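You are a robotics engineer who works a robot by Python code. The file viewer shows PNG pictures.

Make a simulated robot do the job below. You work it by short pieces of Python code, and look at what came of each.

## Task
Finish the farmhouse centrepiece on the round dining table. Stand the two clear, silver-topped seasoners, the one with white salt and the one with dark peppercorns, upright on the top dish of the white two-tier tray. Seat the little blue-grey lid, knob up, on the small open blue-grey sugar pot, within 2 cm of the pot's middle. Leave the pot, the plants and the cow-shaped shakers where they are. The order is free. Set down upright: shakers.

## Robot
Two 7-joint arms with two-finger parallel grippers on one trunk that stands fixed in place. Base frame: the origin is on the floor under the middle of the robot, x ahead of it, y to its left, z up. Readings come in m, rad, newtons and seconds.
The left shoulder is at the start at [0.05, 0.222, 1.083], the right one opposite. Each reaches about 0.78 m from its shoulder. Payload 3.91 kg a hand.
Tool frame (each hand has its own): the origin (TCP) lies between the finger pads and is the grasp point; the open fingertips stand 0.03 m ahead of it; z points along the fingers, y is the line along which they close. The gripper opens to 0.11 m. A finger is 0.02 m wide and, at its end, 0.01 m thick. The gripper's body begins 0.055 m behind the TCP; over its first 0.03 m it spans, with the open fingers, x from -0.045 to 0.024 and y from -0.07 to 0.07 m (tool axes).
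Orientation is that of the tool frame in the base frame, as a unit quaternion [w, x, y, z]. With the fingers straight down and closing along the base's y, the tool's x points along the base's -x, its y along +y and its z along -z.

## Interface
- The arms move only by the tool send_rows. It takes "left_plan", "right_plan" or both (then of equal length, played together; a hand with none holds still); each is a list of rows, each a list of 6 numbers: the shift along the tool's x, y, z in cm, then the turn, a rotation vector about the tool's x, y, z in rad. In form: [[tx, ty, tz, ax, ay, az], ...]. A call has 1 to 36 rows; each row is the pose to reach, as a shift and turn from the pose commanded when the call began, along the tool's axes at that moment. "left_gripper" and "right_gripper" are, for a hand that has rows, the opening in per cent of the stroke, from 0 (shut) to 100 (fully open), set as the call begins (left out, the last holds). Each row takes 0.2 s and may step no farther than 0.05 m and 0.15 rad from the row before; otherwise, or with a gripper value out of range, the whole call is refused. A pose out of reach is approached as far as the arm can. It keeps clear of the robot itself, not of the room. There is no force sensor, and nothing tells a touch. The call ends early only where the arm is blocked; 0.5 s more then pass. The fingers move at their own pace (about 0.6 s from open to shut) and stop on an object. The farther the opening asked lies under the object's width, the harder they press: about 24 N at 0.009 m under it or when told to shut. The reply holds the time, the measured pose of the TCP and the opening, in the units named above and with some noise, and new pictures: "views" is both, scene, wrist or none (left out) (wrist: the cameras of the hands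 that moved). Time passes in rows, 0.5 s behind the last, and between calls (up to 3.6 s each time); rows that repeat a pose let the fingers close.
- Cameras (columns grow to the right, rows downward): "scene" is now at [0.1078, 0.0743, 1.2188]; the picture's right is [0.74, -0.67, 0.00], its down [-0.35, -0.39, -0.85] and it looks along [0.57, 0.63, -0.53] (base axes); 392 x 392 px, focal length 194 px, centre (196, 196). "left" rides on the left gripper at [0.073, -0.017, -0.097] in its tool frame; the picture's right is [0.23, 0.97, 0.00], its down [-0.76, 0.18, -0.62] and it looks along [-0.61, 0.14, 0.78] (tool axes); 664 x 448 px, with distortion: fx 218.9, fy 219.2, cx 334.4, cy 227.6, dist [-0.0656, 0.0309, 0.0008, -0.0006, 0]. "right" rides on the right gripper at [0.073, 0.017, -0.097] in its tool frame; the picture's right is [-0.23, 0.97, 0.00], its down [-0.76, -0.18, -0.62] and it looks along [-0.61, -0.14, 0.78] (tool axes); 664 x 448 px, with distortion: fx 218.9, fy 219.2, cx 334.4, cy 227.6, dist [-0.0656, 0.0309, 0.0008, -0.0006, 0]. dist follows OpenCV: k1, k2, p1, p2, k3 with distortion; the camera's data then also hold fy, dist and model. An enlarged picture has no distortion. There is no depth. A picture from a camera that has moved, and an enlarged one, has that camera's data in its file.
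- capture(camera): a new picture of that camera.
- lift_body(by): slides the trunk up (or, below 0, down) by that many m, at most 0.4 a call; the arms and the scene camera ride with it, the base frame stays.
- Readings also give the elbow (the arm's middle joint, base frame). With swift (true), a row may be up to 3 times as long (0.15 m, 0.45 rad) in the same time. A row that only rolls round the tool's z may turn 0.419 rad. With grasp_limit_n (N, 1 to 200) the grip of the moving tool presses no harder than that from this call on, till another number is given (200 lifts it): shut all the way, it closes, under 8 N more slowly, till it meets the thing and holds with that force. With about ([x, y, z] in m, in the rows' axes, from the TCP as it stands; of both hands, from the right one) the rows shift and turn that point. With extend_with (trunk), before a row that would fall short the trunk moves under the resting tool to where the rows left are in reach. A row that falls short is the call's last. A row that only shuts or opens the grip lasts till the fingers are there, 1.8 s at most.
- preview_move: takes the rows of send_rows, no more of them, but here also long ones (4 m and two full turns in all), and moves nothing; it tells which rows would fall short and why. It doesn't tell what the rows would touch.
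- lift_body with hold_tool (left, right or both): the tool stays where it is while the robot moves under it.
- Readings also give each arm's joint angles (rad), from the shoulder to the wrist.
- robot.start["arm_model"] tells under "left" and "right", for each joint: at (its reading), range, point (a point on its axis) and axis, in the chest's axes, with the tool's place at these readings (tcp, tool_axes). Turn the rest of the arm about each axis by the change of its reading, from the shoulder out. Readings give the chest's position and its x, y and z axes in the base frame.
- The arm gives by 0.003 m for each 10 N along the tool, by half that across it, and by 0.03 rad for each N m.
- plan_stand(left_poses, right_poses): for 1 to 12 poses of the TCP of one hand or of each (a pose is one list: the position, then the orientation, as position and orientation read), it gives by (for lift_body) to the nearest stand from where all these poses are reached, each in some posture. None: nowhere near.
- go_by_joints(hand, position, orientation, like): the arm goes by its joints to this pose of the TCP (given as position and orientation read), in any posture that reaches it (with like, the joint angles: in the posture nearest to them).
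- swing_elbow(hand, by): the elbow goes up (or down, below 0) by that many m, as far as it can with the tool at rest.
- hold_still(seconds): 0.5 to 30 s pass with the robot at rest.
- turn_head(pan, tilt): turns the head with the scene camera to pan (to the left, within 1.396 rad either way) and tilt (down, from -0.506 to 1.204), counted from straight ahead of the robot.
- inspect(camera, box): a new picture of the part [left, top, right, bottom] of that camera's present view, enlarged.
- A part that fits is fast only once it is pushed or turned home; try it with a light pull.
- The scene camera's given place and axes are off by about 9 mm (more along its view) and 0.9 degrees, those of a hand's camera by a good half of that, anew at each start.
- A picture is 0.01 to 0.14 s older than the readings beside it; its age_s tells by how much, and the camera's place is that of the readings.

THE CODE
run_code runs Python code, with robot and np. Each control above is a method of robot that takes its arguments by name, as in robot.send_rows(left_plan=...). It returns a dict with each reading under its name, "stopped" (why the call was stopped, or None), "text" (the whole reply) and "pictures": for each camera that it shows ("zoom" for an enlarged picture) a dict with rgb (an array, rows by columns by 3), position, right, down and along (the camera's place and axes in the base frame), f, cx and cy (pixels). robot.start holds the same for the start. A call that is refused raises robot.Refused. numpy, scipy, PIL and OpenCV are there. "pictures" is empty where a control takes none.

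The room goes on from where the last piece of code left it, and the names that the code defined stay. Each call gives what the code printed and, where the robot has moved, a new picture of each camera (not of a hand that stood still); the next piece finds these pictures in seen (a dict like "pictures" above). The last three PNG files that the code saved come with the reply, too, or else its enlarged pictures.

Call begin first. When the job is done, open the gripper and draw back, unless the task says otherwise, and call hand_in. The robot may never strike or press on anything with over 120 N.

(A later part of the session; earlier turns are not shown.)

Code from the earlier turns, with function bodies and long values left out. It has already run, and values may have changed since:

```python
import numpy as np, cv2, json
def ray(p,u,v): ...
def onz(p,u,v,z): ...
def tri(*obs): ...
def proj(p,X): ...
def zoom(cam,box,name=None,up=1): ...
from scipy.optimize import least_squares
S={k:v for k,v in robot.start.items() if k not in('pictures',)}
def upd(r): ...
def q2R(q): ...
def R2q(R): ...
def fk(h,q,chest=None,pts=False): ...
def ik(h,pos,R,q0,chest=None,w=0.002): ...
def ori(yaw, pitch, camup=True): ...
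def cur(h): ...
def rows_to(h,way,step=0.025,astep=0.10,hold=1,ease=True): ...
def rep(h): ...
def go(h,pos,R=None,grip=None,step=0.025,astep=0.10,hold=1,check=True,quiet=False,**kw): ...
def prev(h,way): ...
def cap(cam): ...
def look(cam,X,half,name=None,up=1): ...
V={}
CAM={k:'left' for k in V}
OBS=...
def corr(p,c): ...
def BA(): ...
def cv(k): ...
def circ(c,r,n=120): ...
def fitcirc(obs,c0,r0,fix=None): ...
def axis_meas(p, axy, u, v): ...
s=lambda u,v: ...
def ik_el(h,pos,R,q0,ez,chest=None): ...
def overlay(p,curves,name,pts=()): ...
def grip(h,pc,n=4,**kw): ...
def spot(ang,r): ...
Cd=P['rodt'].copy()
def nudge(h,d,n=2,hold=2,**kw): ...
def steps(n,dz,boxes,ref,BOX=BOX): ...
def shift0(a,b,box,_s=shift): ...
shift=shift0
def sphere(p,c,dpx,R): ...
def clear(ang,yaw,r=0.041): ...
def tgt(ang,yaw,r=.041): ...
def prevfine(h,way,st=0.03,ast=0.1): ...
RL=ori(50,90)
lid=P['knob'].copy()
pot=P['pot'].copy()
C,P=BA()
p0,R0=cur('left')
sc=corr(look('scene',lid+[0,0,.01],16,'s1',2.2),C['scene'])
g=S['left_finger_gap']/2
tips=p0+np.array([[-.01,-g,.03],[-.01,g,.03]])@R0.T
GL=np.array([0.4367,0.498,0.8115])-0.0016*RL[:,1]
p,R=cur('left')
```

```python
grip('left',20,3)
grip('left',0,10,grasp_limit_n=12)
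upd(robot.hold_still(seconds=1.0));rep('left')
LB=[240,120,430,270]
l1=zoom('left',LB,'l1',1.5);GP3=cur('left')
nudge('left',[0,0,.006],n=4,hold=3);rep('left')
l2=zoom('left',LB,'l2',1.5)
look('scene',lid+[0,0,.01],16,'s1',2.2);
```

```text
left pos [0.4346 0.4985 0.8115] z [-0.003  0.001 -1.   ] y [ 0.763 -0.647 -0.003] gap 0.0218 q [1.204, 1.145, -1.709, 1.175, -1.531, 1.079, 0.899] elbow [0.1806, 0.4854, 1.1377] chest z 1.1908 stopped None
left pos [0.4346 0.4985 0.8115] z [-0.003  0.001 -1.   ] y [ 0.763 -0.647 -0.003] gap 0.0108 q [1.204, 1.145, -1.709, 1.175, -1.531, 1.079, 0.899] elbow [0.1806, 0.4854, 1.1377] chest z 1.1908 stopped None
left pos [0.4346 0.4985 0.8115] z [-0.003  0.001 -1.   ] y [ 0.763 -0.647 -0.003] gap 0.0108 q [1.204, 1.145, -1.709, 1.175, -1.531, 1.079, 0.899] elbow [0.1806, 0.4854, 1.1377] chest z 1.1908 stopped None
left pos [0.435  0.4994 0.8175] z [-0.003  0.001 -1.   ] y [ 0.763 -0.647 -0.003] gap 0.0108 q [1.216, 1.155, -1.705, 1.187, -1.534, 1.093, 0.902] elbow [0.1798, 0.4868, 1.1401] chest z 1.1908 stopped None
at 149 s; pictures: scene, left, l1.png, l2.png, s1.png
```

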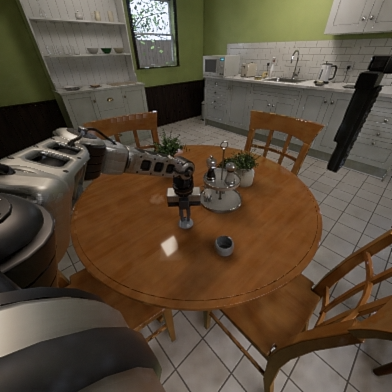

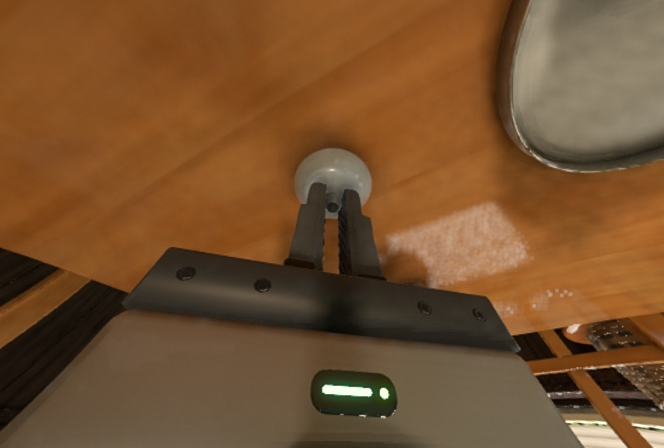

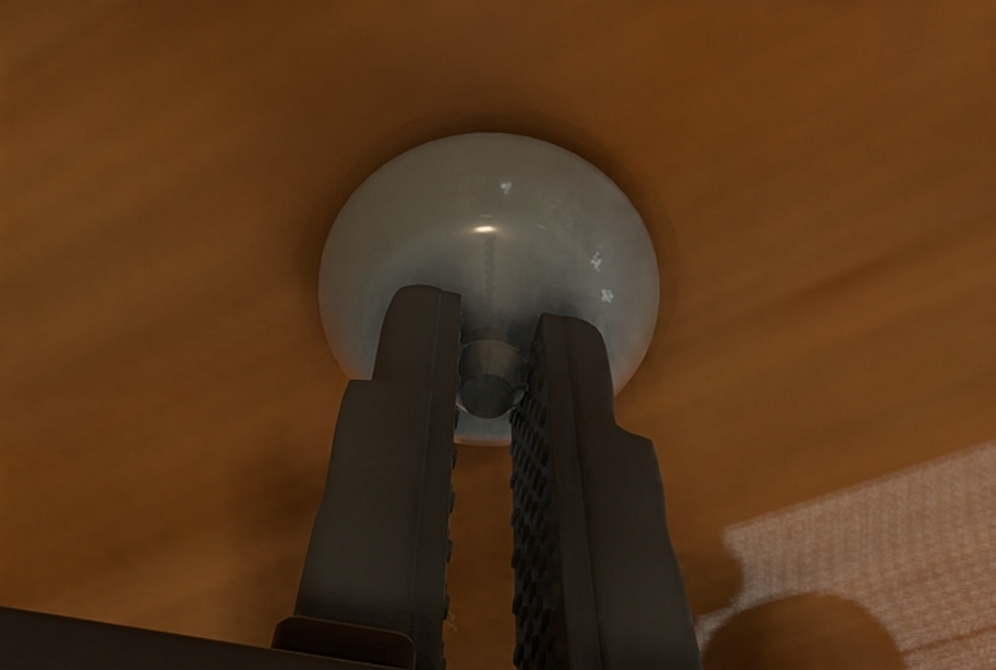

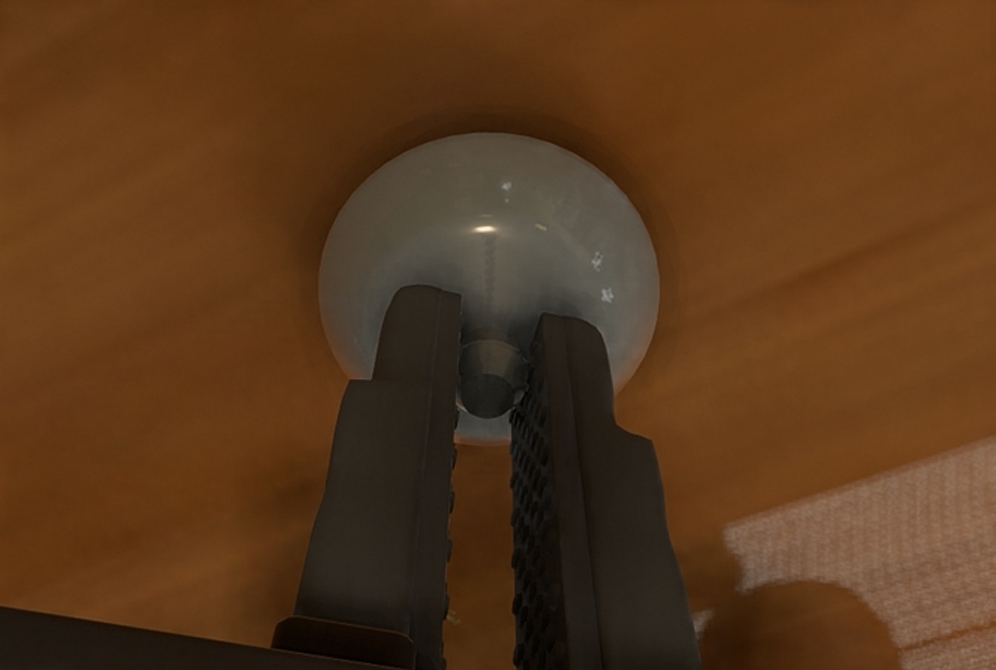

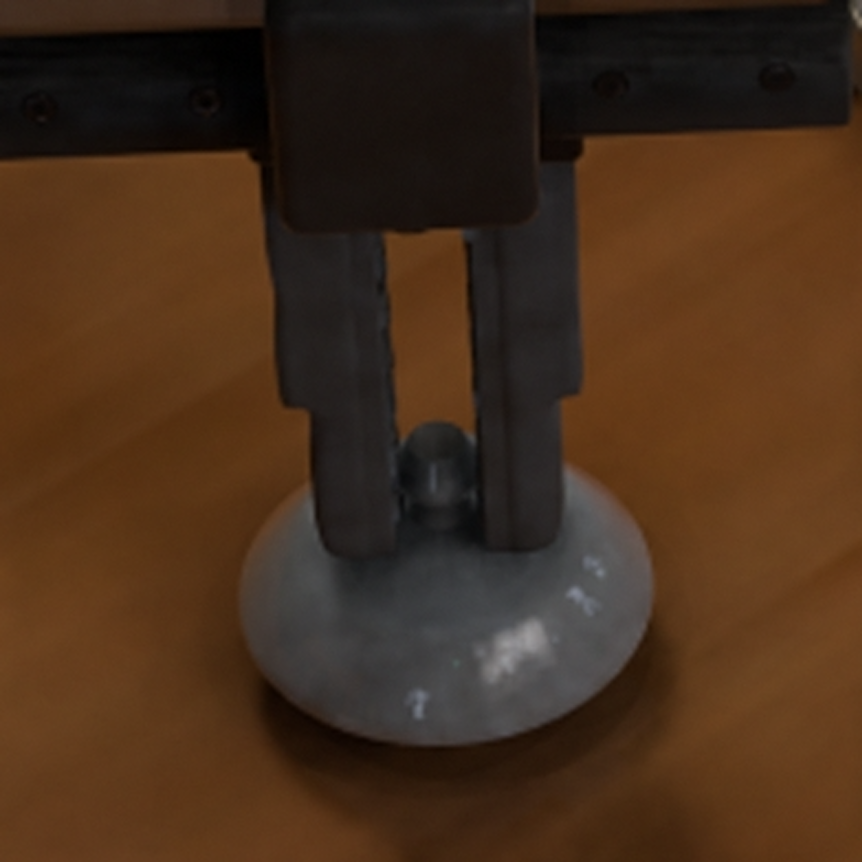

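```python
c,e=fitcirc([(corr(l1,C['left']),[(319,285),(659,285),(490,132),(484,445),(368,177),(612,177),(345,378),(632,378)])],[.436,.498,.7652],.0292)
def fitc_z(p,pts,z):
    X=np.array([onz(p,u,v,z)[:2] for u,v in pts]);s=least_squares(lambda x:np.linalg.norm(X-x[:2],axis=1)-x[2],np.r_[X.mean(0),.03]);return s.x,np.abs(s.fun).max()
c,e=fitc_z(corr(l1,C['left']),[(319,285),(659,285),(490,132),(484,445),(368,177),(612,177),(345,378),(632,378)],.7652);print(c,e)
offl=GP3[1].T@(np.r_[c[:2],.7652]-GP3[0]);print('lid in tool',offl)
cp,e=fitc_z(cv('t'),[(371,355),(626,352),(500,236),(503,473),(410,270),(590,272),(410,440),(592,437)],.8036);print(cp,e)
potc=np.r_[cp[:2],.8036]
TL=potc+[0,0,.001]-RL@offl;print(TL)
p,R=cur('left')
go('left',np.r_[p[:2],.885],RL,step=0.012)
go('left',np.r_[TL[:2],.885],RL,step=0.015)
go('left',np.r_[TL[:2],.868],RL,step=0.005)
upd(robot.hold_still(seconds=0.8));rep('left')
l3=zoom('left',LB,'l3',1.5)
s3=look('scene',potc+[0,0,.005],18,'s1',2.2);r3=look('right',potc+[0,0,.005],37,'r1',1.5)
```

```text
[0.4353 0.4979 0.0292] 0.0004669829731410932
lid in tool [0.0001 0.001  0.0463]
[0.4504 0.3217 0.0246] 0.0002457762685597019
[0.4496 0.3223 0.8509]
left pos [0.4349 0.4985 0.8856] z [-0.001  0.002 -1.   ] y [ 0.77  -0.639 -0.002] gap 0.0108 q [1.342, 1.248, -1.651, 1.318, -1.569, 1.265, 0.951] elbow [0.159, 0.4975, 1.1636] chest z 1.1908 stopped None
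left pos [0.4508 0.3227 0.884 ] z [-0.001  0.002 -1.   ] y [ 0.77  -0.639 -0.002] gap 0.0108 q [1.342, 1.035, -1.653, 1.637, -1.712, 1.304, 1.504] elbow [0.2124, 0.4695, 1.1539] chest z 1.193 stopped None
left pos [0.4495 0.3219 0.8686] z [-0.002  0.004 -1.   ] y [ 0.764 -0.645 -0.004] gap 0.0108 q [1.312, 1.021, -1.662, 1.614, -1.726, 1.271, 1.492] elbow [0.2182, 0.4678, 1.1475] chest z 1.193 stopped None
left pos [0.4495 0.3217 0.8689] z [-0.002  0.004 -1.   ] y [ 0.764 -0.645 -0.004] gap 0.0108 q [1.312, 1.021, -1.662, 1.614, -1.726, 1.269, 1.492] elbow [0.2182, 0.4678, 1.1475] chest z 1.193 stopped None
at 157 s; pictures: scene, left, l3.png, s1.png, r1.png
```

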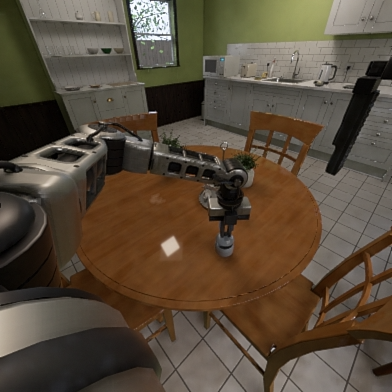

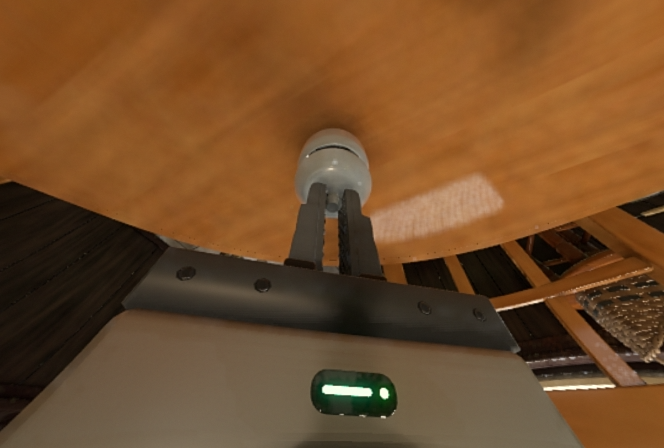

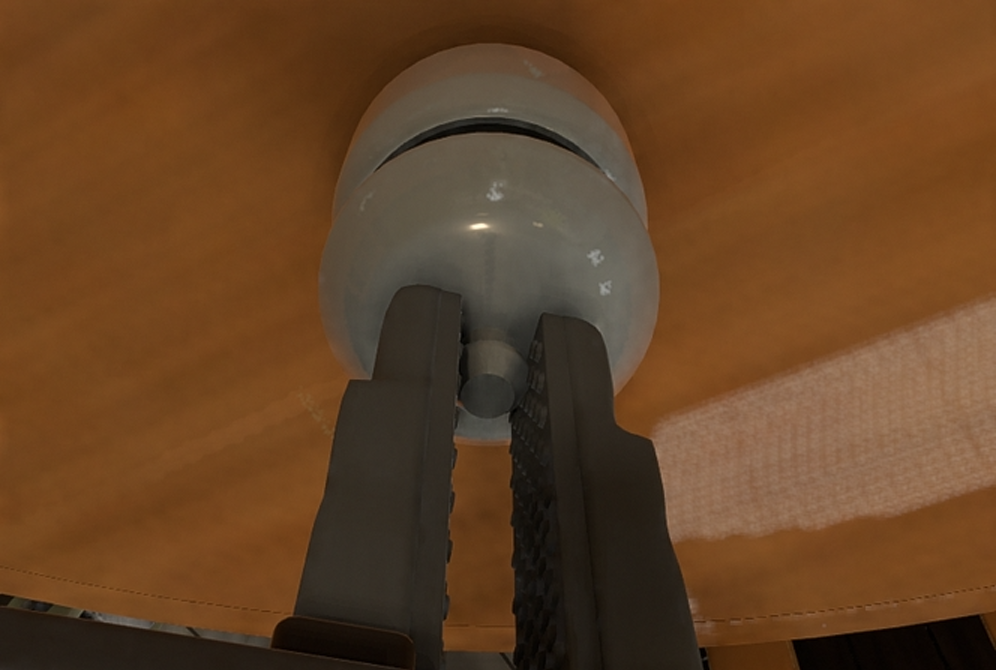

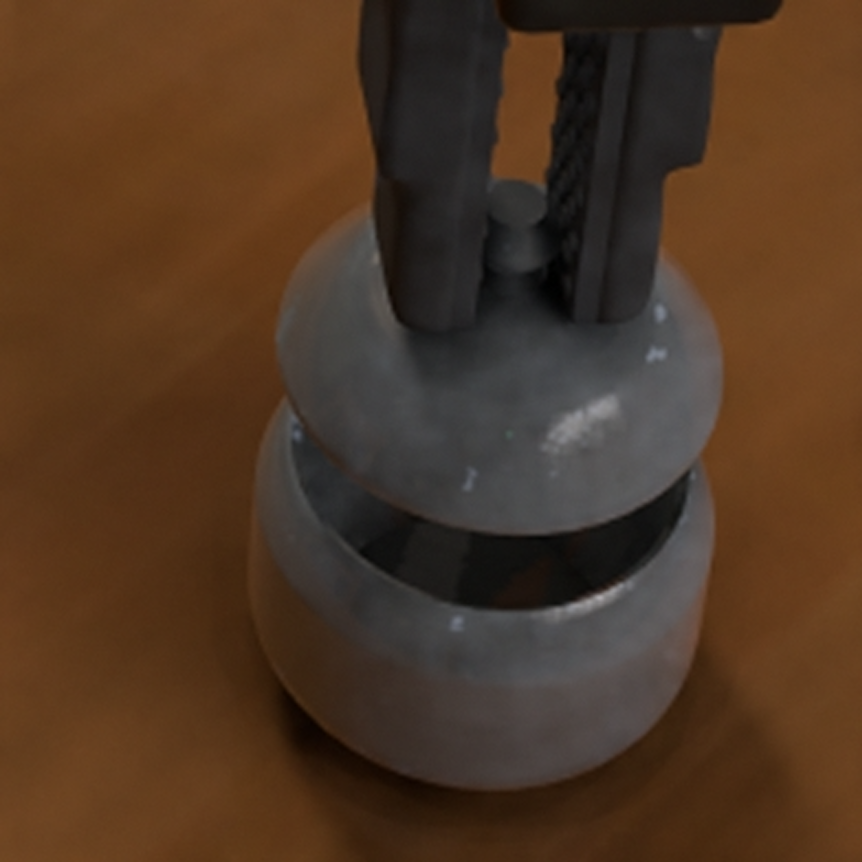

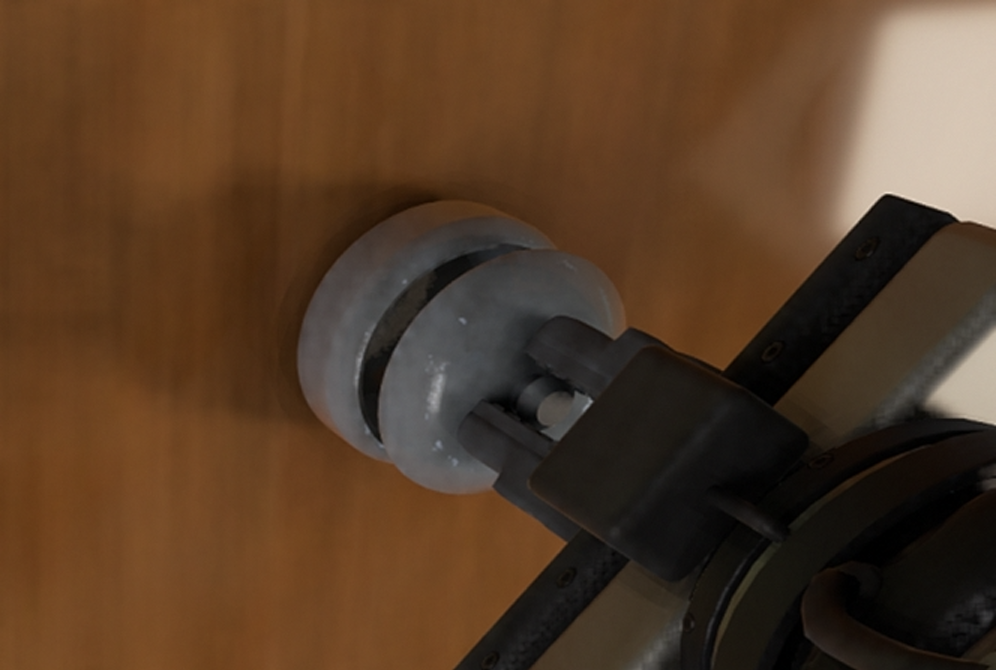

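```python
p0,R0=cur('left');lc=p0+R0@offl;print('lid centre',lc)
def fitc_fix(p,pts,z,r):
    X=np.array([onz(p,u,v,z)[:2] for u,v in pts]);s=least_squares(lambda x:np.linalg.norm(X-x[:2],axis=1)-r,potc[:2]);return s.x,round(np.abs(s.fun).max(),4)
for nm,p,lp,pp in (('scene',corr(s3,C['scene']),[(277,338),(722,375),(530,535),(380,500),(660,492),(320,240)],[(292,440),(345,545),(520,609),(640,575),(690,490)]),
                ('right',corr(r3,C['right']),[(379,415),(445,493),(545,249),(625,310),(430,305)],[(361,390),(378,440),(420,283),(505,244)]),
                ('left',corr(l3,C['left']),[(319,285),(659,285),(490,132),(368,177),(612,177)],[(490,117),(385,160),(592,160)])):
    a=fitc_fix(p,lp,lc[2],.0292);b=fitc_fix(p,pp,.8036,.0246);print(nm,a,b,'lid-pot',a[0]-b[0])
```

```text
lid centre [0.4502 0.3213 0.8226]
scene (array([0.4499, 0.3221]), np.float64(0.0004)) (array([0.4486, 0.3202]), np.float64(0.0019)) lid-pot [0.0013 0.0019]
right (array([0.4531, 0.3227]), np.float64(0.0003)) (array([0.4522, 0.3207]), np.float64(0.0017)) lid-pot [0.0009 0.002 ]
left (array([0.4502, 0.3222]), np.float64(0.0004)) (array([0.4505, 0.3232]), np.float64(0.0003)) lid-pot [-0.0003 -0.001 ]
at 157 s; pictures: none, as the robot has not moved
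```

```python
nudge('left',[-0.0002,-0.0002,-0.009],n=5,hold=3);rep('left')
ref=zoom('left',LB,'ref',1.5)
bl={'lidtop':(400,120,580,175),'lidL':(305,230,350,340),'knob':(462,335,520,425),'pottop':(400,45,580,105)}
z=steps(4,-0.0014,bl,ref,LB)
s4=look('scene',potc+[0,0,.005],18,'s1',2.2)
```

```text
left pos [0.4485 0.3233 0.8595] z [-0.002  0.004 -1.   ] y [ 0.764 -0.645 -0.004] gap 0.0108 q [1.293, 1.014, -1.667, 1.602, -1.737, 1.25, 1.492] elbow [0.2172, 0.4629, 1.1431] chest z 1.193 stopped None
[0.4483 0.3216 0.8578] pitch 89.77 gap 0.0108 {'lidtop': [0.2, -2.9], 'lidL': [0.1, -0.0], 'knob': [0.1, -0.0], 'pottop': [1.6, -4.0]} None
[0.4481 0.3213 0.8579] pitch 89.77 gap 0.0108 {'lidtop': [1.0, -1.1], 'lidL': [0.1, 0.1], 'knob': [0.1, -0.0], 'pottop': [1.5, -2.8]} None
[0.4483 0.3217 0.8551] pitch 89.77 gap 0.0108 {'lidtop': [1.5, 1.7], 'lidL': [-0.1, 0.7], 'knob': [0.1, 0.0], 'pottop': [2.2, -0.2]} None
[0.4483 0.321  0.8532] pitch 89.77 gap 0.0108 {'lidtop': [1.1, 0.7], 'lidL': [0.1, 0.6], 'knob': [-0.0, -0.0], 'pottop': [7.0, 5.0]} None
at 162 s; pictures: scene, left, ref.png, step.png, s1.png
```

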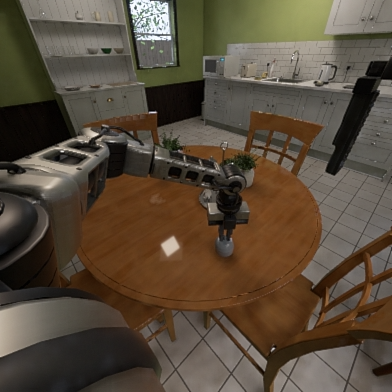

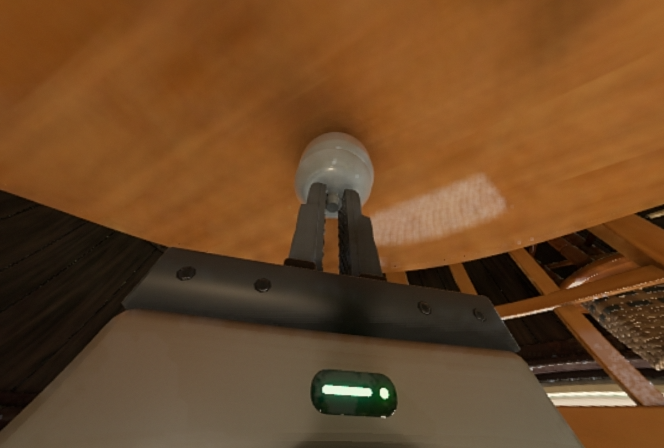

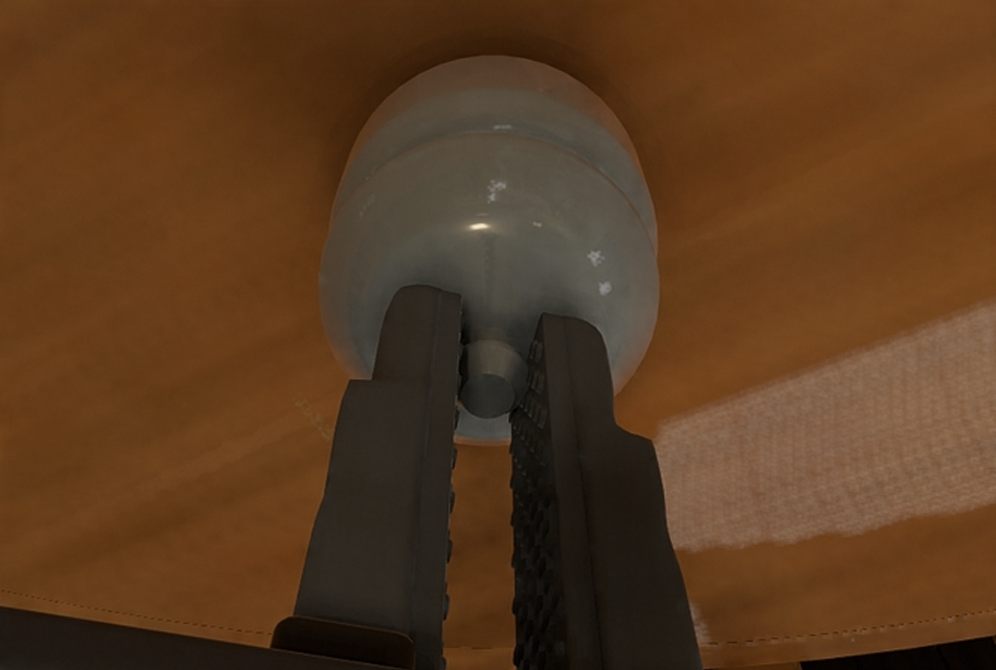

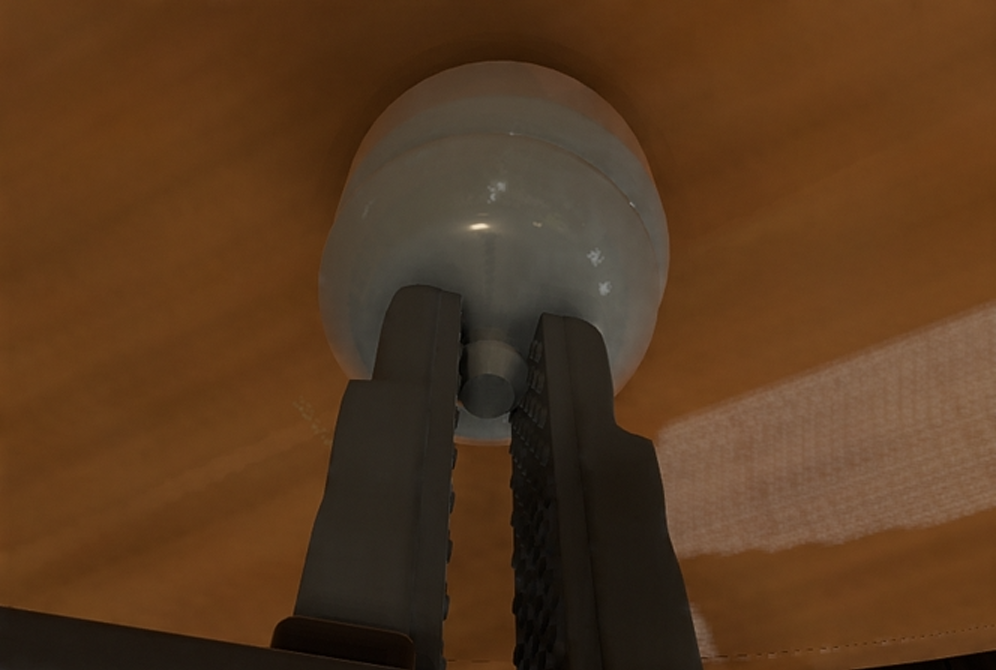

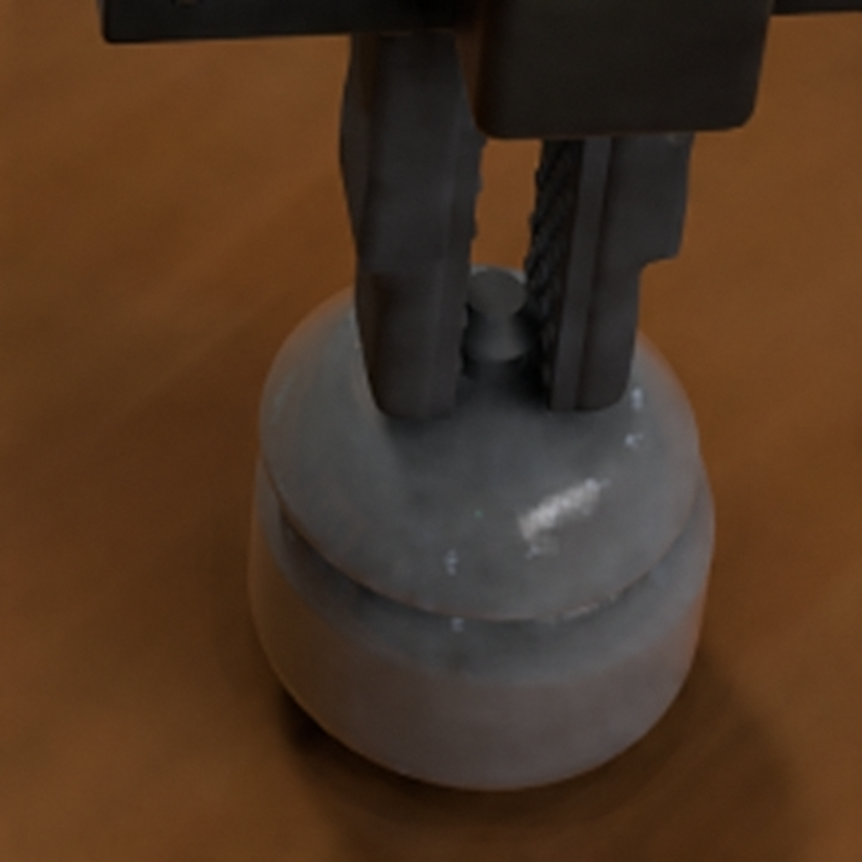

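```python
nudge('left',[0.0014,-0.0004,0]);rep('left')
ref=zoom('left',LB,'ref',1.5)
z=steps(3,-0.001,bl,ref,LB)
s5=look('scene',potc+[0,0,.005],18,'s1',2.2)
print('pot',shift(s3['rgb'],s5['rgb'],(240,660,720,810)),s3['cx']-s5['cx'],s3['cy']-s5['cy'])
```

```text
left pos [0.4495 0.3223 0.8533] z [-0.002  0.004 -1.   ] y [ 0.764 -0.645 -0.004] gap 0.0108 q [1.281, 1.007, -1.669, 1.592, -1.742, 1.236, 1.491] elbow [0.2174, 0.463, 1.1386] chest z 1.193 stopped None
[0.4495 0.3223 0.8533] pitch 89.77 gap 0.0108 {'lidtop': [0.0, 0.1], 'lidL': [0.0, -0.0], 'knob': [0.1, -0.0], 'pottop': [0.1, -0.1]} None
[0.4492 0.3225 0.8513] pitch 89.77 gap 0.0108 {'lidtop': [-0.3, 0.4], 'lidL': [-2.8, -25.5], 'knob': [0.0, -0.0], 'pottop': [-5.3, 0.3]} None
[0.4495 0.3198 0.8509] pitch 89.77 gap 0.0108 {'lidtop': [-0.1, 0.9], 'lidL': [-2.3, -30.0], 'knob': [0.1, -0.0], 'pottop': [-3.5, -5.3]} None
pot [-0.2 -0.2] 0.0 0.0
at 165 s; pictures: scene, ref.png, step.png, s1.png
```

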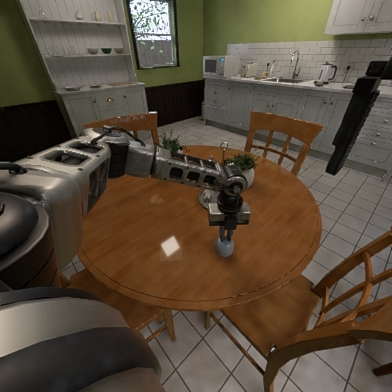

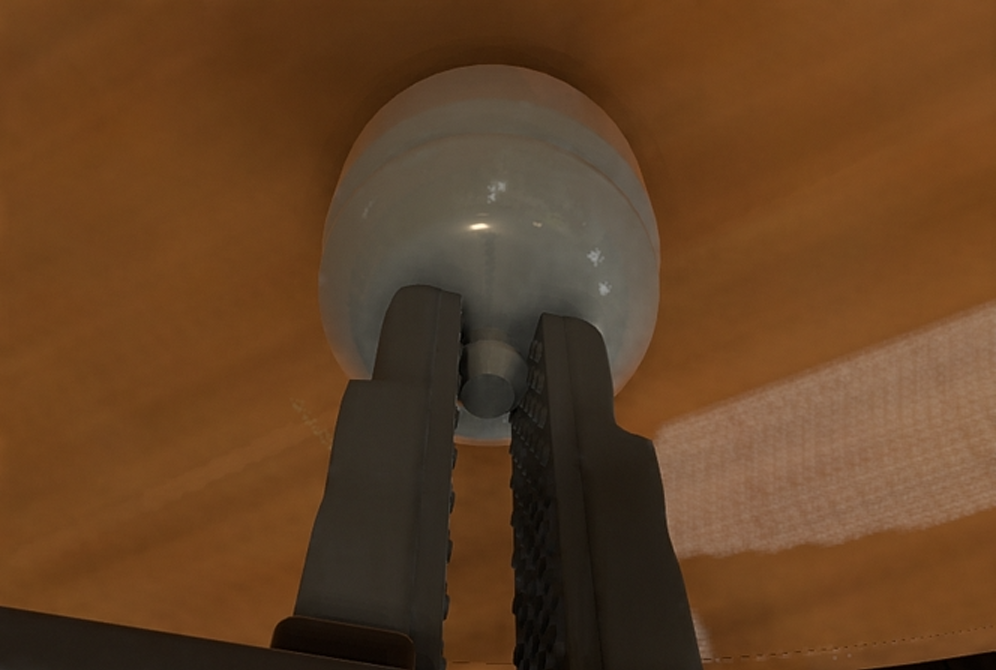

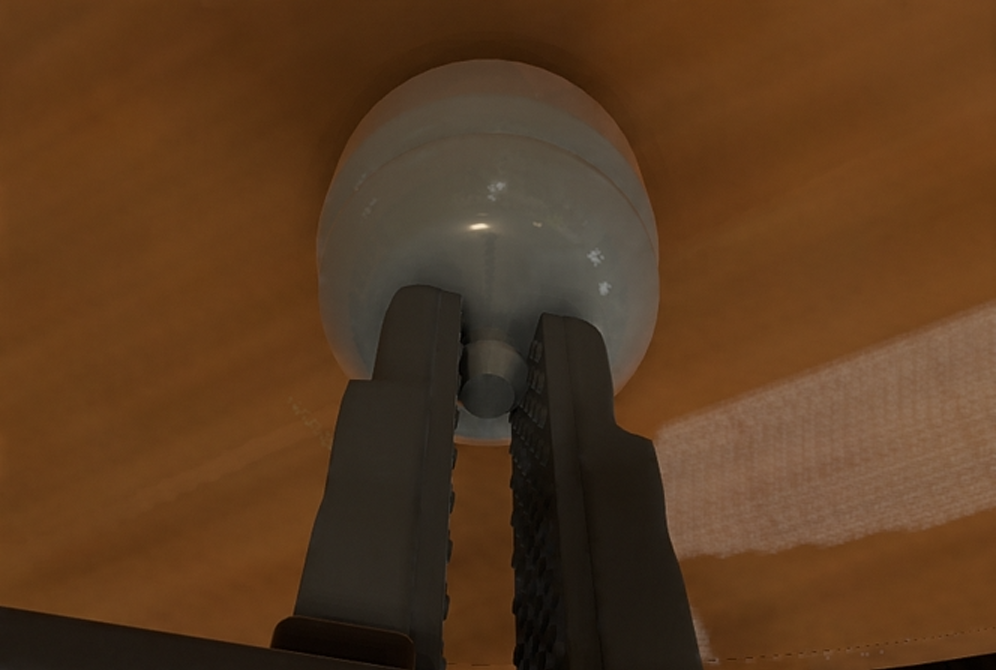

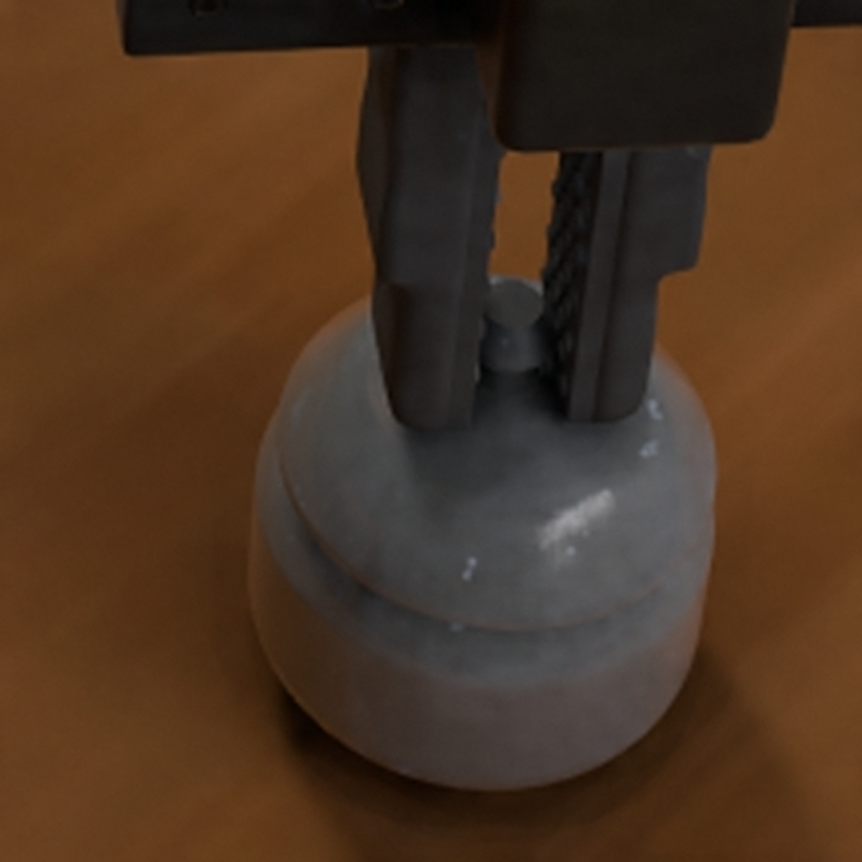

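```python
nudge('left',[-0.0002,0.0008,0]);rep('left')
ref=zoom('left',LB,'ref',1.5)
bl={'lidtop':(400,120,580,175),'knob':(462,335,520,425),'pottop':(400,45,580,105)}
z=steps(3,-0.0009,bl,ref,LB)
s6=look('scene',potc+[0,0,.005],18,'s1',2.2)
print('pot',shift(s3['rgb'],s6['rgb'],(240,660,720,810)),'knob',shift(s5['rgb'],s6['rgb'],(400,270,640,430)))
```

```text
left pos [0.4507 0.3224 0.8512] z [-0.002  0.004 -1.   ] y [ 0.764 -0.645 -0.004] gap 0.0108 q [1.278, 1.005, -1.669, 1.588, -1.744, 1.232, 1.491] elbow [0.2186, 0.4628, 1.1428] chest z 1.193 stopped None
[0.4497 0.3214 0.8496] pitch 89.77 gap 0.0108 {'lidtop': [-0.1, 0.1], 'knob': [0.1, -0.1], 'pottop': [-5.6, -0.4]} None
[0.4492 0.3218 0.8496] pitch 89.89 gap 0.0108 {'lidtop': [0.1, -0.1], 'knob': [0.1, -0.0], 'pottop': [-2.9, 0.8]} None
[0.4513 0.323  0.8509] pitch 89.74 gap 0.0108 {'lidtop': [-0.0, -0.4], 'knob': [0.1, -0.0], 'pottop': [-2.1, 4.0]} None
pot [-0.3 -0.4] knob [-9.3 -5.8]
at 169 s; pictures: scene, ref.png, step.png, s1.png
```

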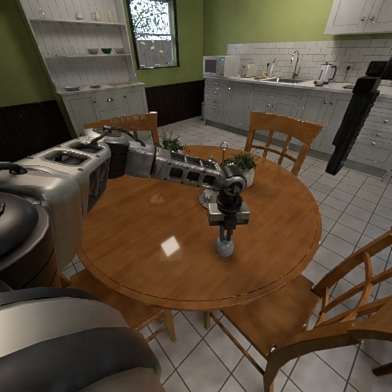

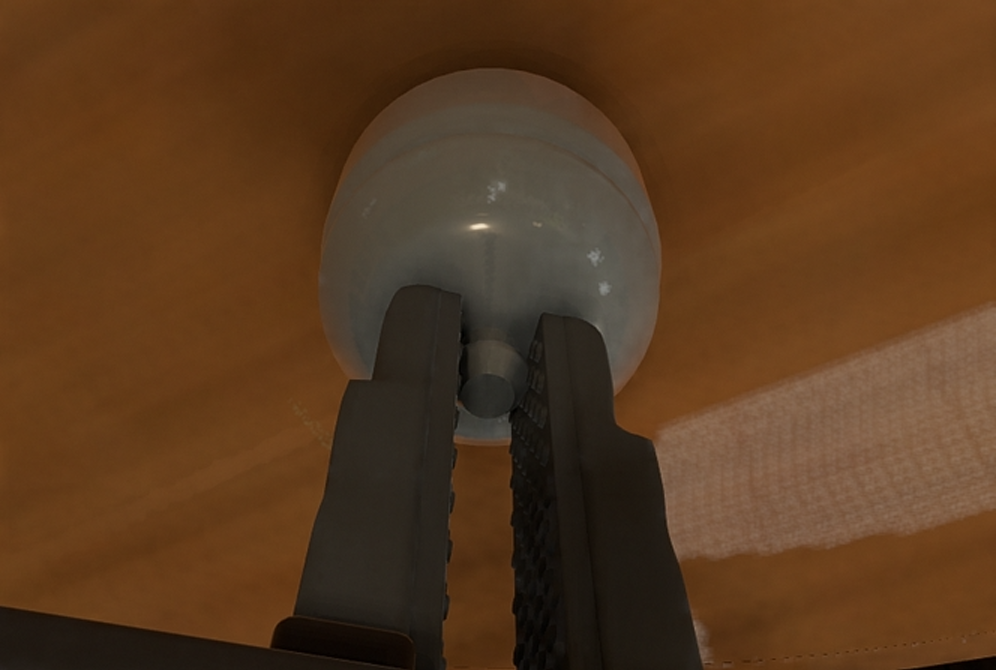

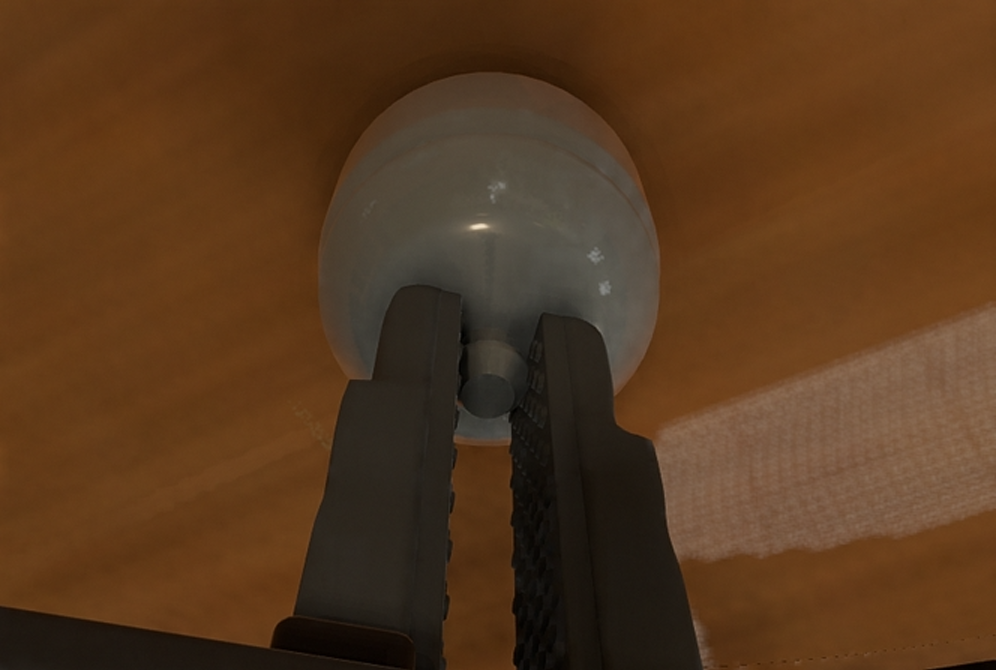

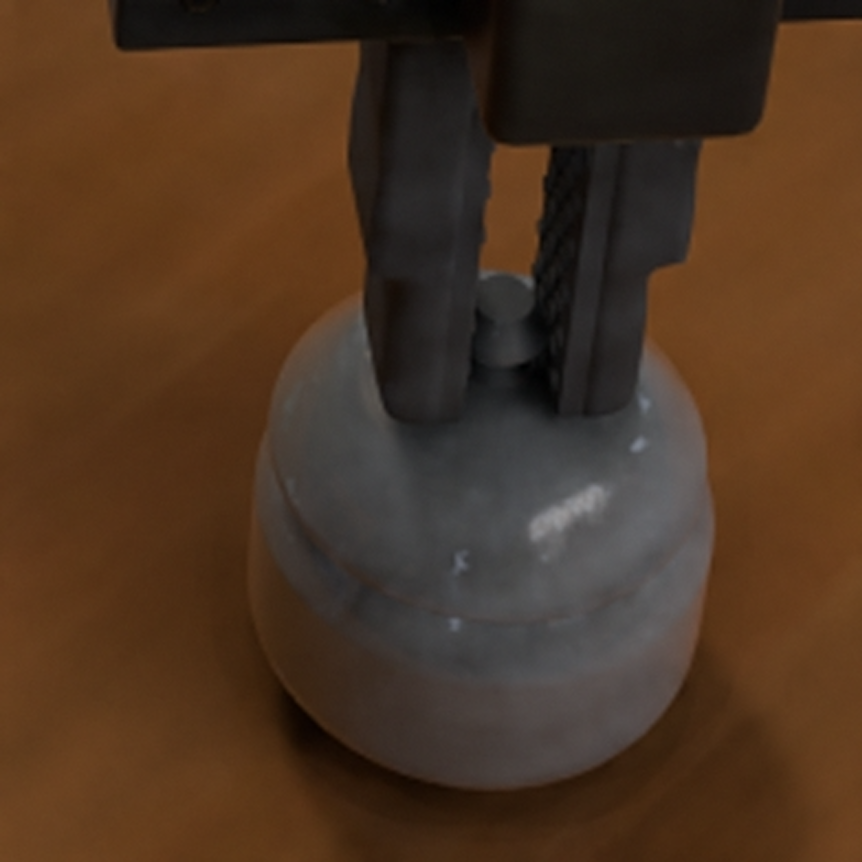

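```python
ref=z
z=steps(3,-0.0009,bl,ref,LB)
s7=look('scene',potc+[0,0,.005],18,'s1',2.2)
print('pot',shift(s3['rgb'],s7['rgb'],(240,660,720,810)),'knob',shift(s6['rgb'],s7['rgb'],(400,270,640,430)))
```

```text
[0.4513 0.323  0.8508] pitch 89.77 gap 0.0108 {'lidtop': [-0.1, 0.1], 'knob': [-0.0, -0.0], 'pottop': [-0.1, 0.0]} None
[0.4512 0.3228 0.8508] pitch 89.84 gap 0.0108 {'lidtop': [-0.2, 0.2], 'knob': [0.0, -0.1], 'pottop': [-0.7, 0.1]} None
[0.4515 0.3228 0.8507] pitch 89.84 gap 0.0108 {'lidtop': [-0.8, 0.2], 'knob': [-0.0, 0.5], 'pottop': [-1.2, 1.0]} None
pot [ 1.1 -0.3] knob [2.4 0.3]
at 172 s; pictures: scene, step.png, s1.png
```

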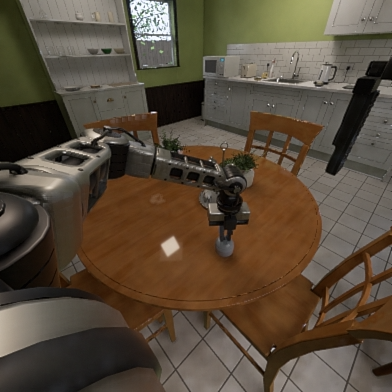

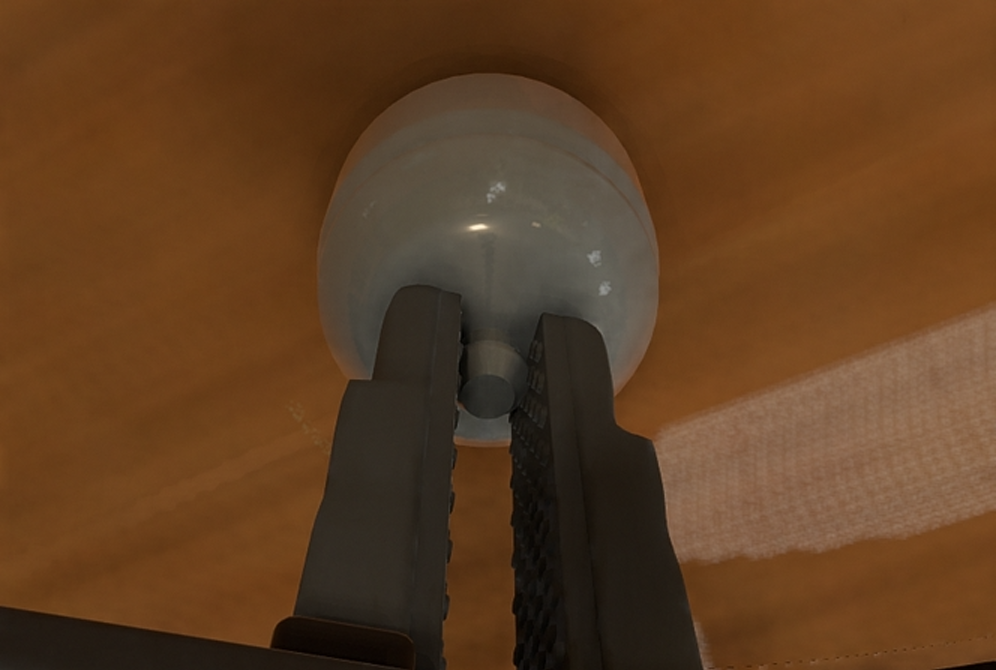

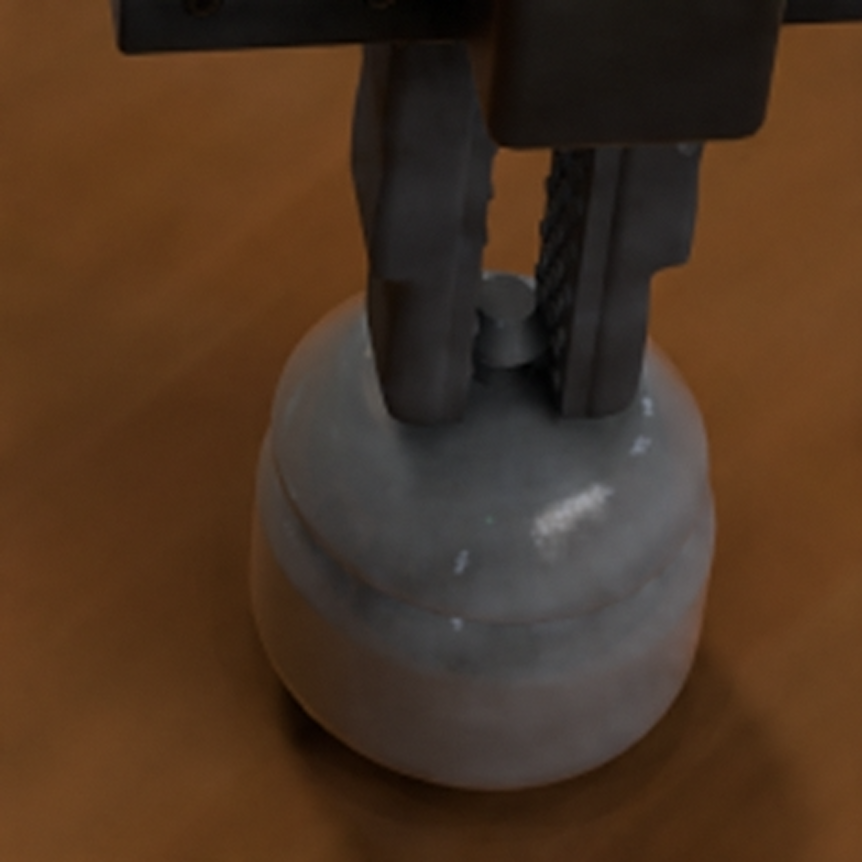

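```python
nudge('left',[0,0,0.0035],n=3);rep('left')
grip('left',35,4)
p,R=cur('left')
go('left',p+[0,0,.05],RL,step=0.008)
upd(robot.hold_still(seconds=0.8));rep('left')
V['w']=look('left',potc,60,'vw',1.5);CAM['w']='left'
s8=look('scene',potc+[0,0,.005],18,'s1',2.2);r8=look('right',potc+[0,0,.005],37,'r1',1.5)
```

```text
left pos [0.4499 0.3229 0.8498] z [-0.001  0.002 -1.   ] y [ 0.764 -0.645 -0.002] gap 0.0108 q [1.274, 1.007, -1.667, 1.587, -1.747, 1.229, 1.487] elbow [0.2191, 0.4611, 1.1385] chest z 1.1938 stopped None
left pos [0.4484 0.3232 0.8502] z [-0.001  0.002 -1.   ] y [ 0.764 -0.645 -0.002] gap 0.038 q [1.272, 1.005, -1.667, 1.587, -1.747, 1.227, 1.489] elbow [0.2191, 0.4611, 1.1385] chest z 1.1936 stopped None
left pos [0.4494 0.3217 0.8991] z [-0.001  0.002 -1.   ] y [ 0.764 -0.645 -0.002] gap 0.038 q [1.4, 1.049, -1.674, 1.662, -1.684, 1.33, 1.501] elbow [0.2146, 0.4716, 1.159] chest z 1.1905 stopped None
left pos [0.4492 0.3217 0.8988] z [-0.001  0.002 -1.   ] y [ 0.764 -0.645 -0.002] gap 0.038 q [1.4, 1.049, -1.674, 1.662, -1.684, 1.328, 1.501] elbow [0.2146, 0.4716, 1.159] chest z 1.1905 stopped None
at 177 s; pictures: scene, left, vw.png, s1.png, r1.png
```

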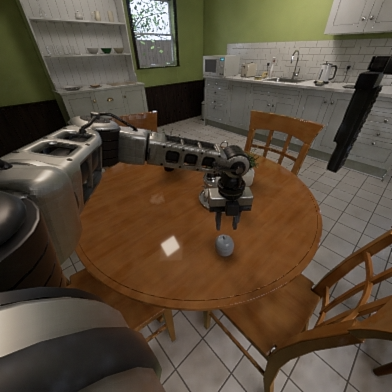

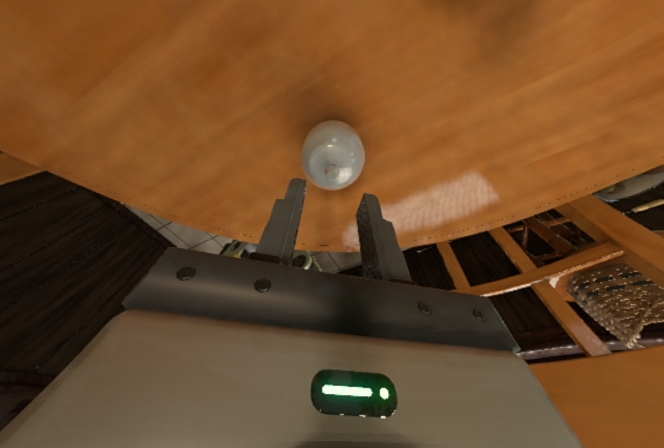

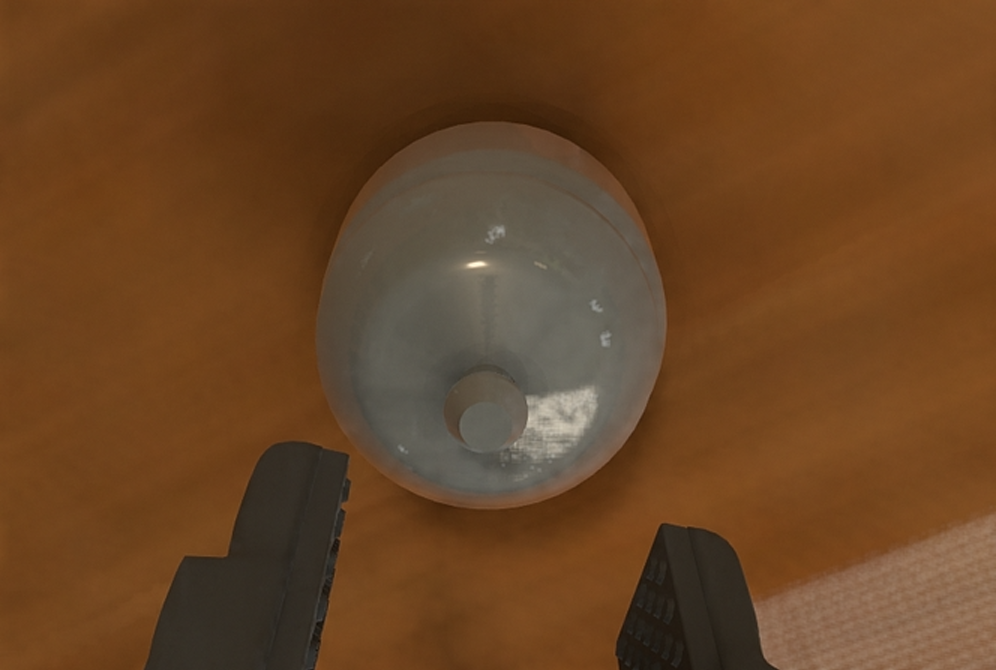

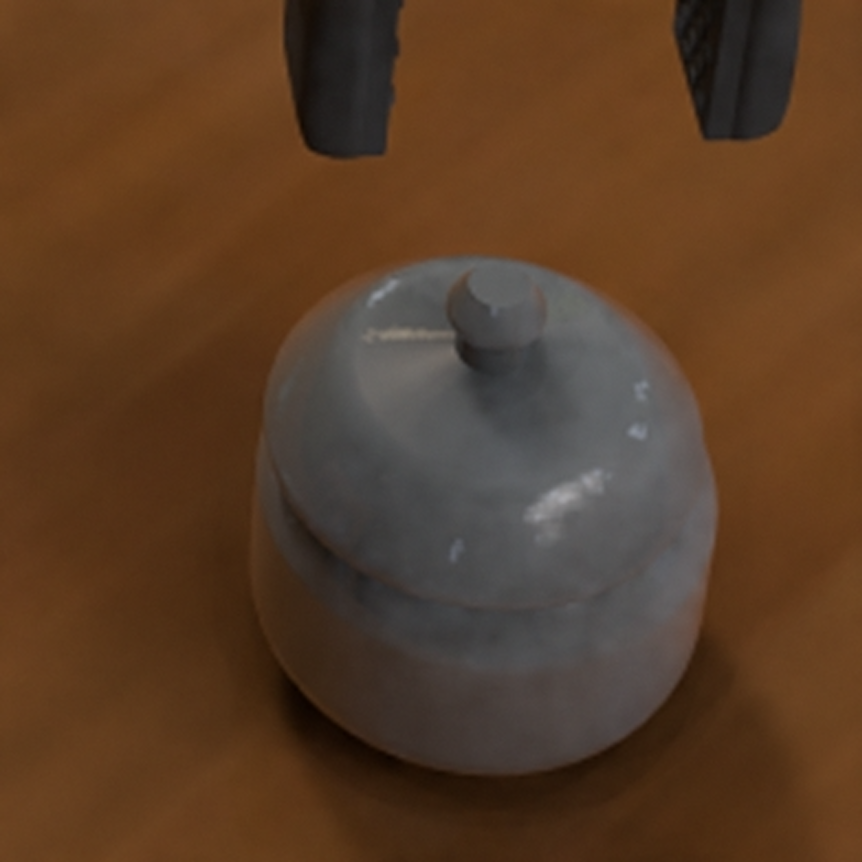

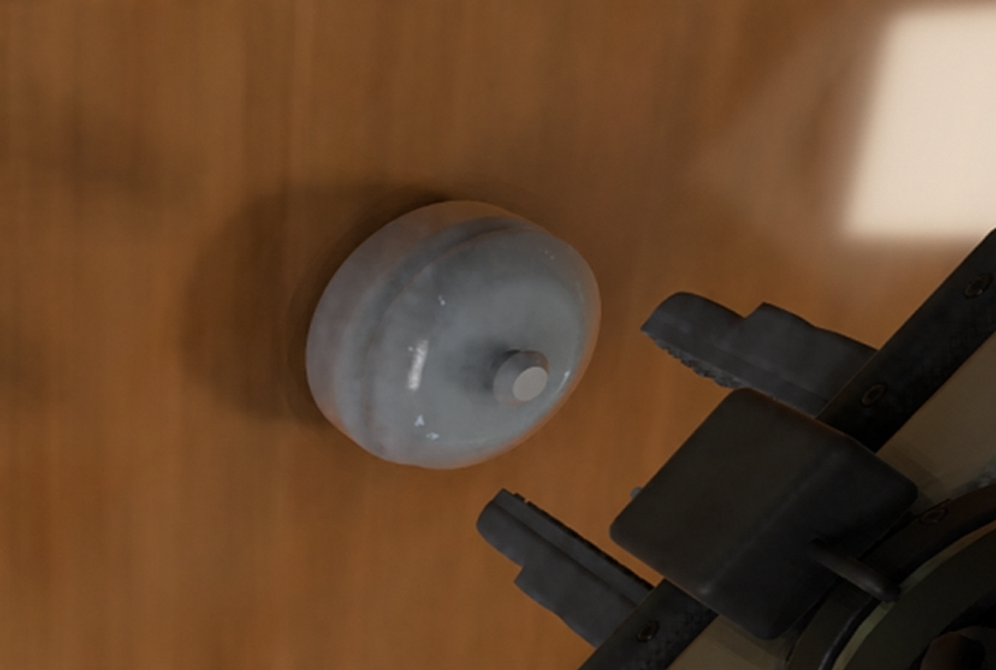

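```python
k,res=tri((cv('w'),485.5,427),(corr(s8,C['scene']),498,287),(corr(r8,C['right']),530,384));print('knob',k,res,'offset from the pot',np.linalg.norm(k[:2]-potc[:2]))
go('left',np.array([0.42,0.34,1.02]),RL,step=0.025,grip=100)
prev('left',[([0.33,0.50,1.13],ori(30,80))])
go('left',np.array([0.33,0.50,1.13]),ori(30,80),step=0.025)
upd(robot.hold_still(seconds=3));rep('left');rep('right')
F=zoom('scene',[140,125,270,265],'final_scene',2.5)
Fr=look('right',[.6,.47,.86],85,'final_right',1.6)
fs=corr(F,C['scene'])
overlay(fs,[circ(P['rodb'],.005),circ(Cd+[0,0,.011],.0753),circ(potc,.0292)],'final_overlay',[P['ring'],P['rodt']])
```

```text
knob [0.4504 0.3233 0.8336] [0.0004, 0.0016, 0.0018] offset from the pot 0.0016285037420463442
left pos [0.419  0.3424 1.0204] z [ 0.005  0.004 -1.   ] y [ 0.764 -0.645  0.001] gap 0.1098 q [1.593, 1.208, -1.534, 1.836, -1.55, 1.623, 1.497] elbow [0.1758, 0.4937, 1.1939] chest z 1.1905 stopped None
every row is in reach
left pos [0.3293 0.5002 1.1295] z [ 0.148  0.08  -0.986] y [ 0.507 -0.862  0.006] gap 0.1098 q [1.751, 1.662, -1.306, 1.854, -1.573, 1.871, 0.705] elbow [0.0406, 0.5215, 1.1913] chest z 1.1905 stopped None
left pos [0.3296 0.5    1.1293] z [ 0.147  0.081 -0.986] y [ 0.507 -0.862  0.005] gap 0.1098 q [1.751, 1.66, -1.307, 1.854, -1.574, 1.871, 0.707] elbow [0.0431, 0.5216, 1.192] chest z 1.1905 stopped None
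right pos [0.3365 0.0561 1.2279] z [ 0.  0. -1.] y [0. 1. 0.] gap 0.1098 q [2.021, 0.045, -1.306, 1.48, -1.127, 1.868, -1.578] elbow [0.3153, -0.2124, 1.3228] chest z 1.1905 stopped None
at 185 s; pictures: scene, left, final_scene.png, final_right.png, final_overlay.png
```

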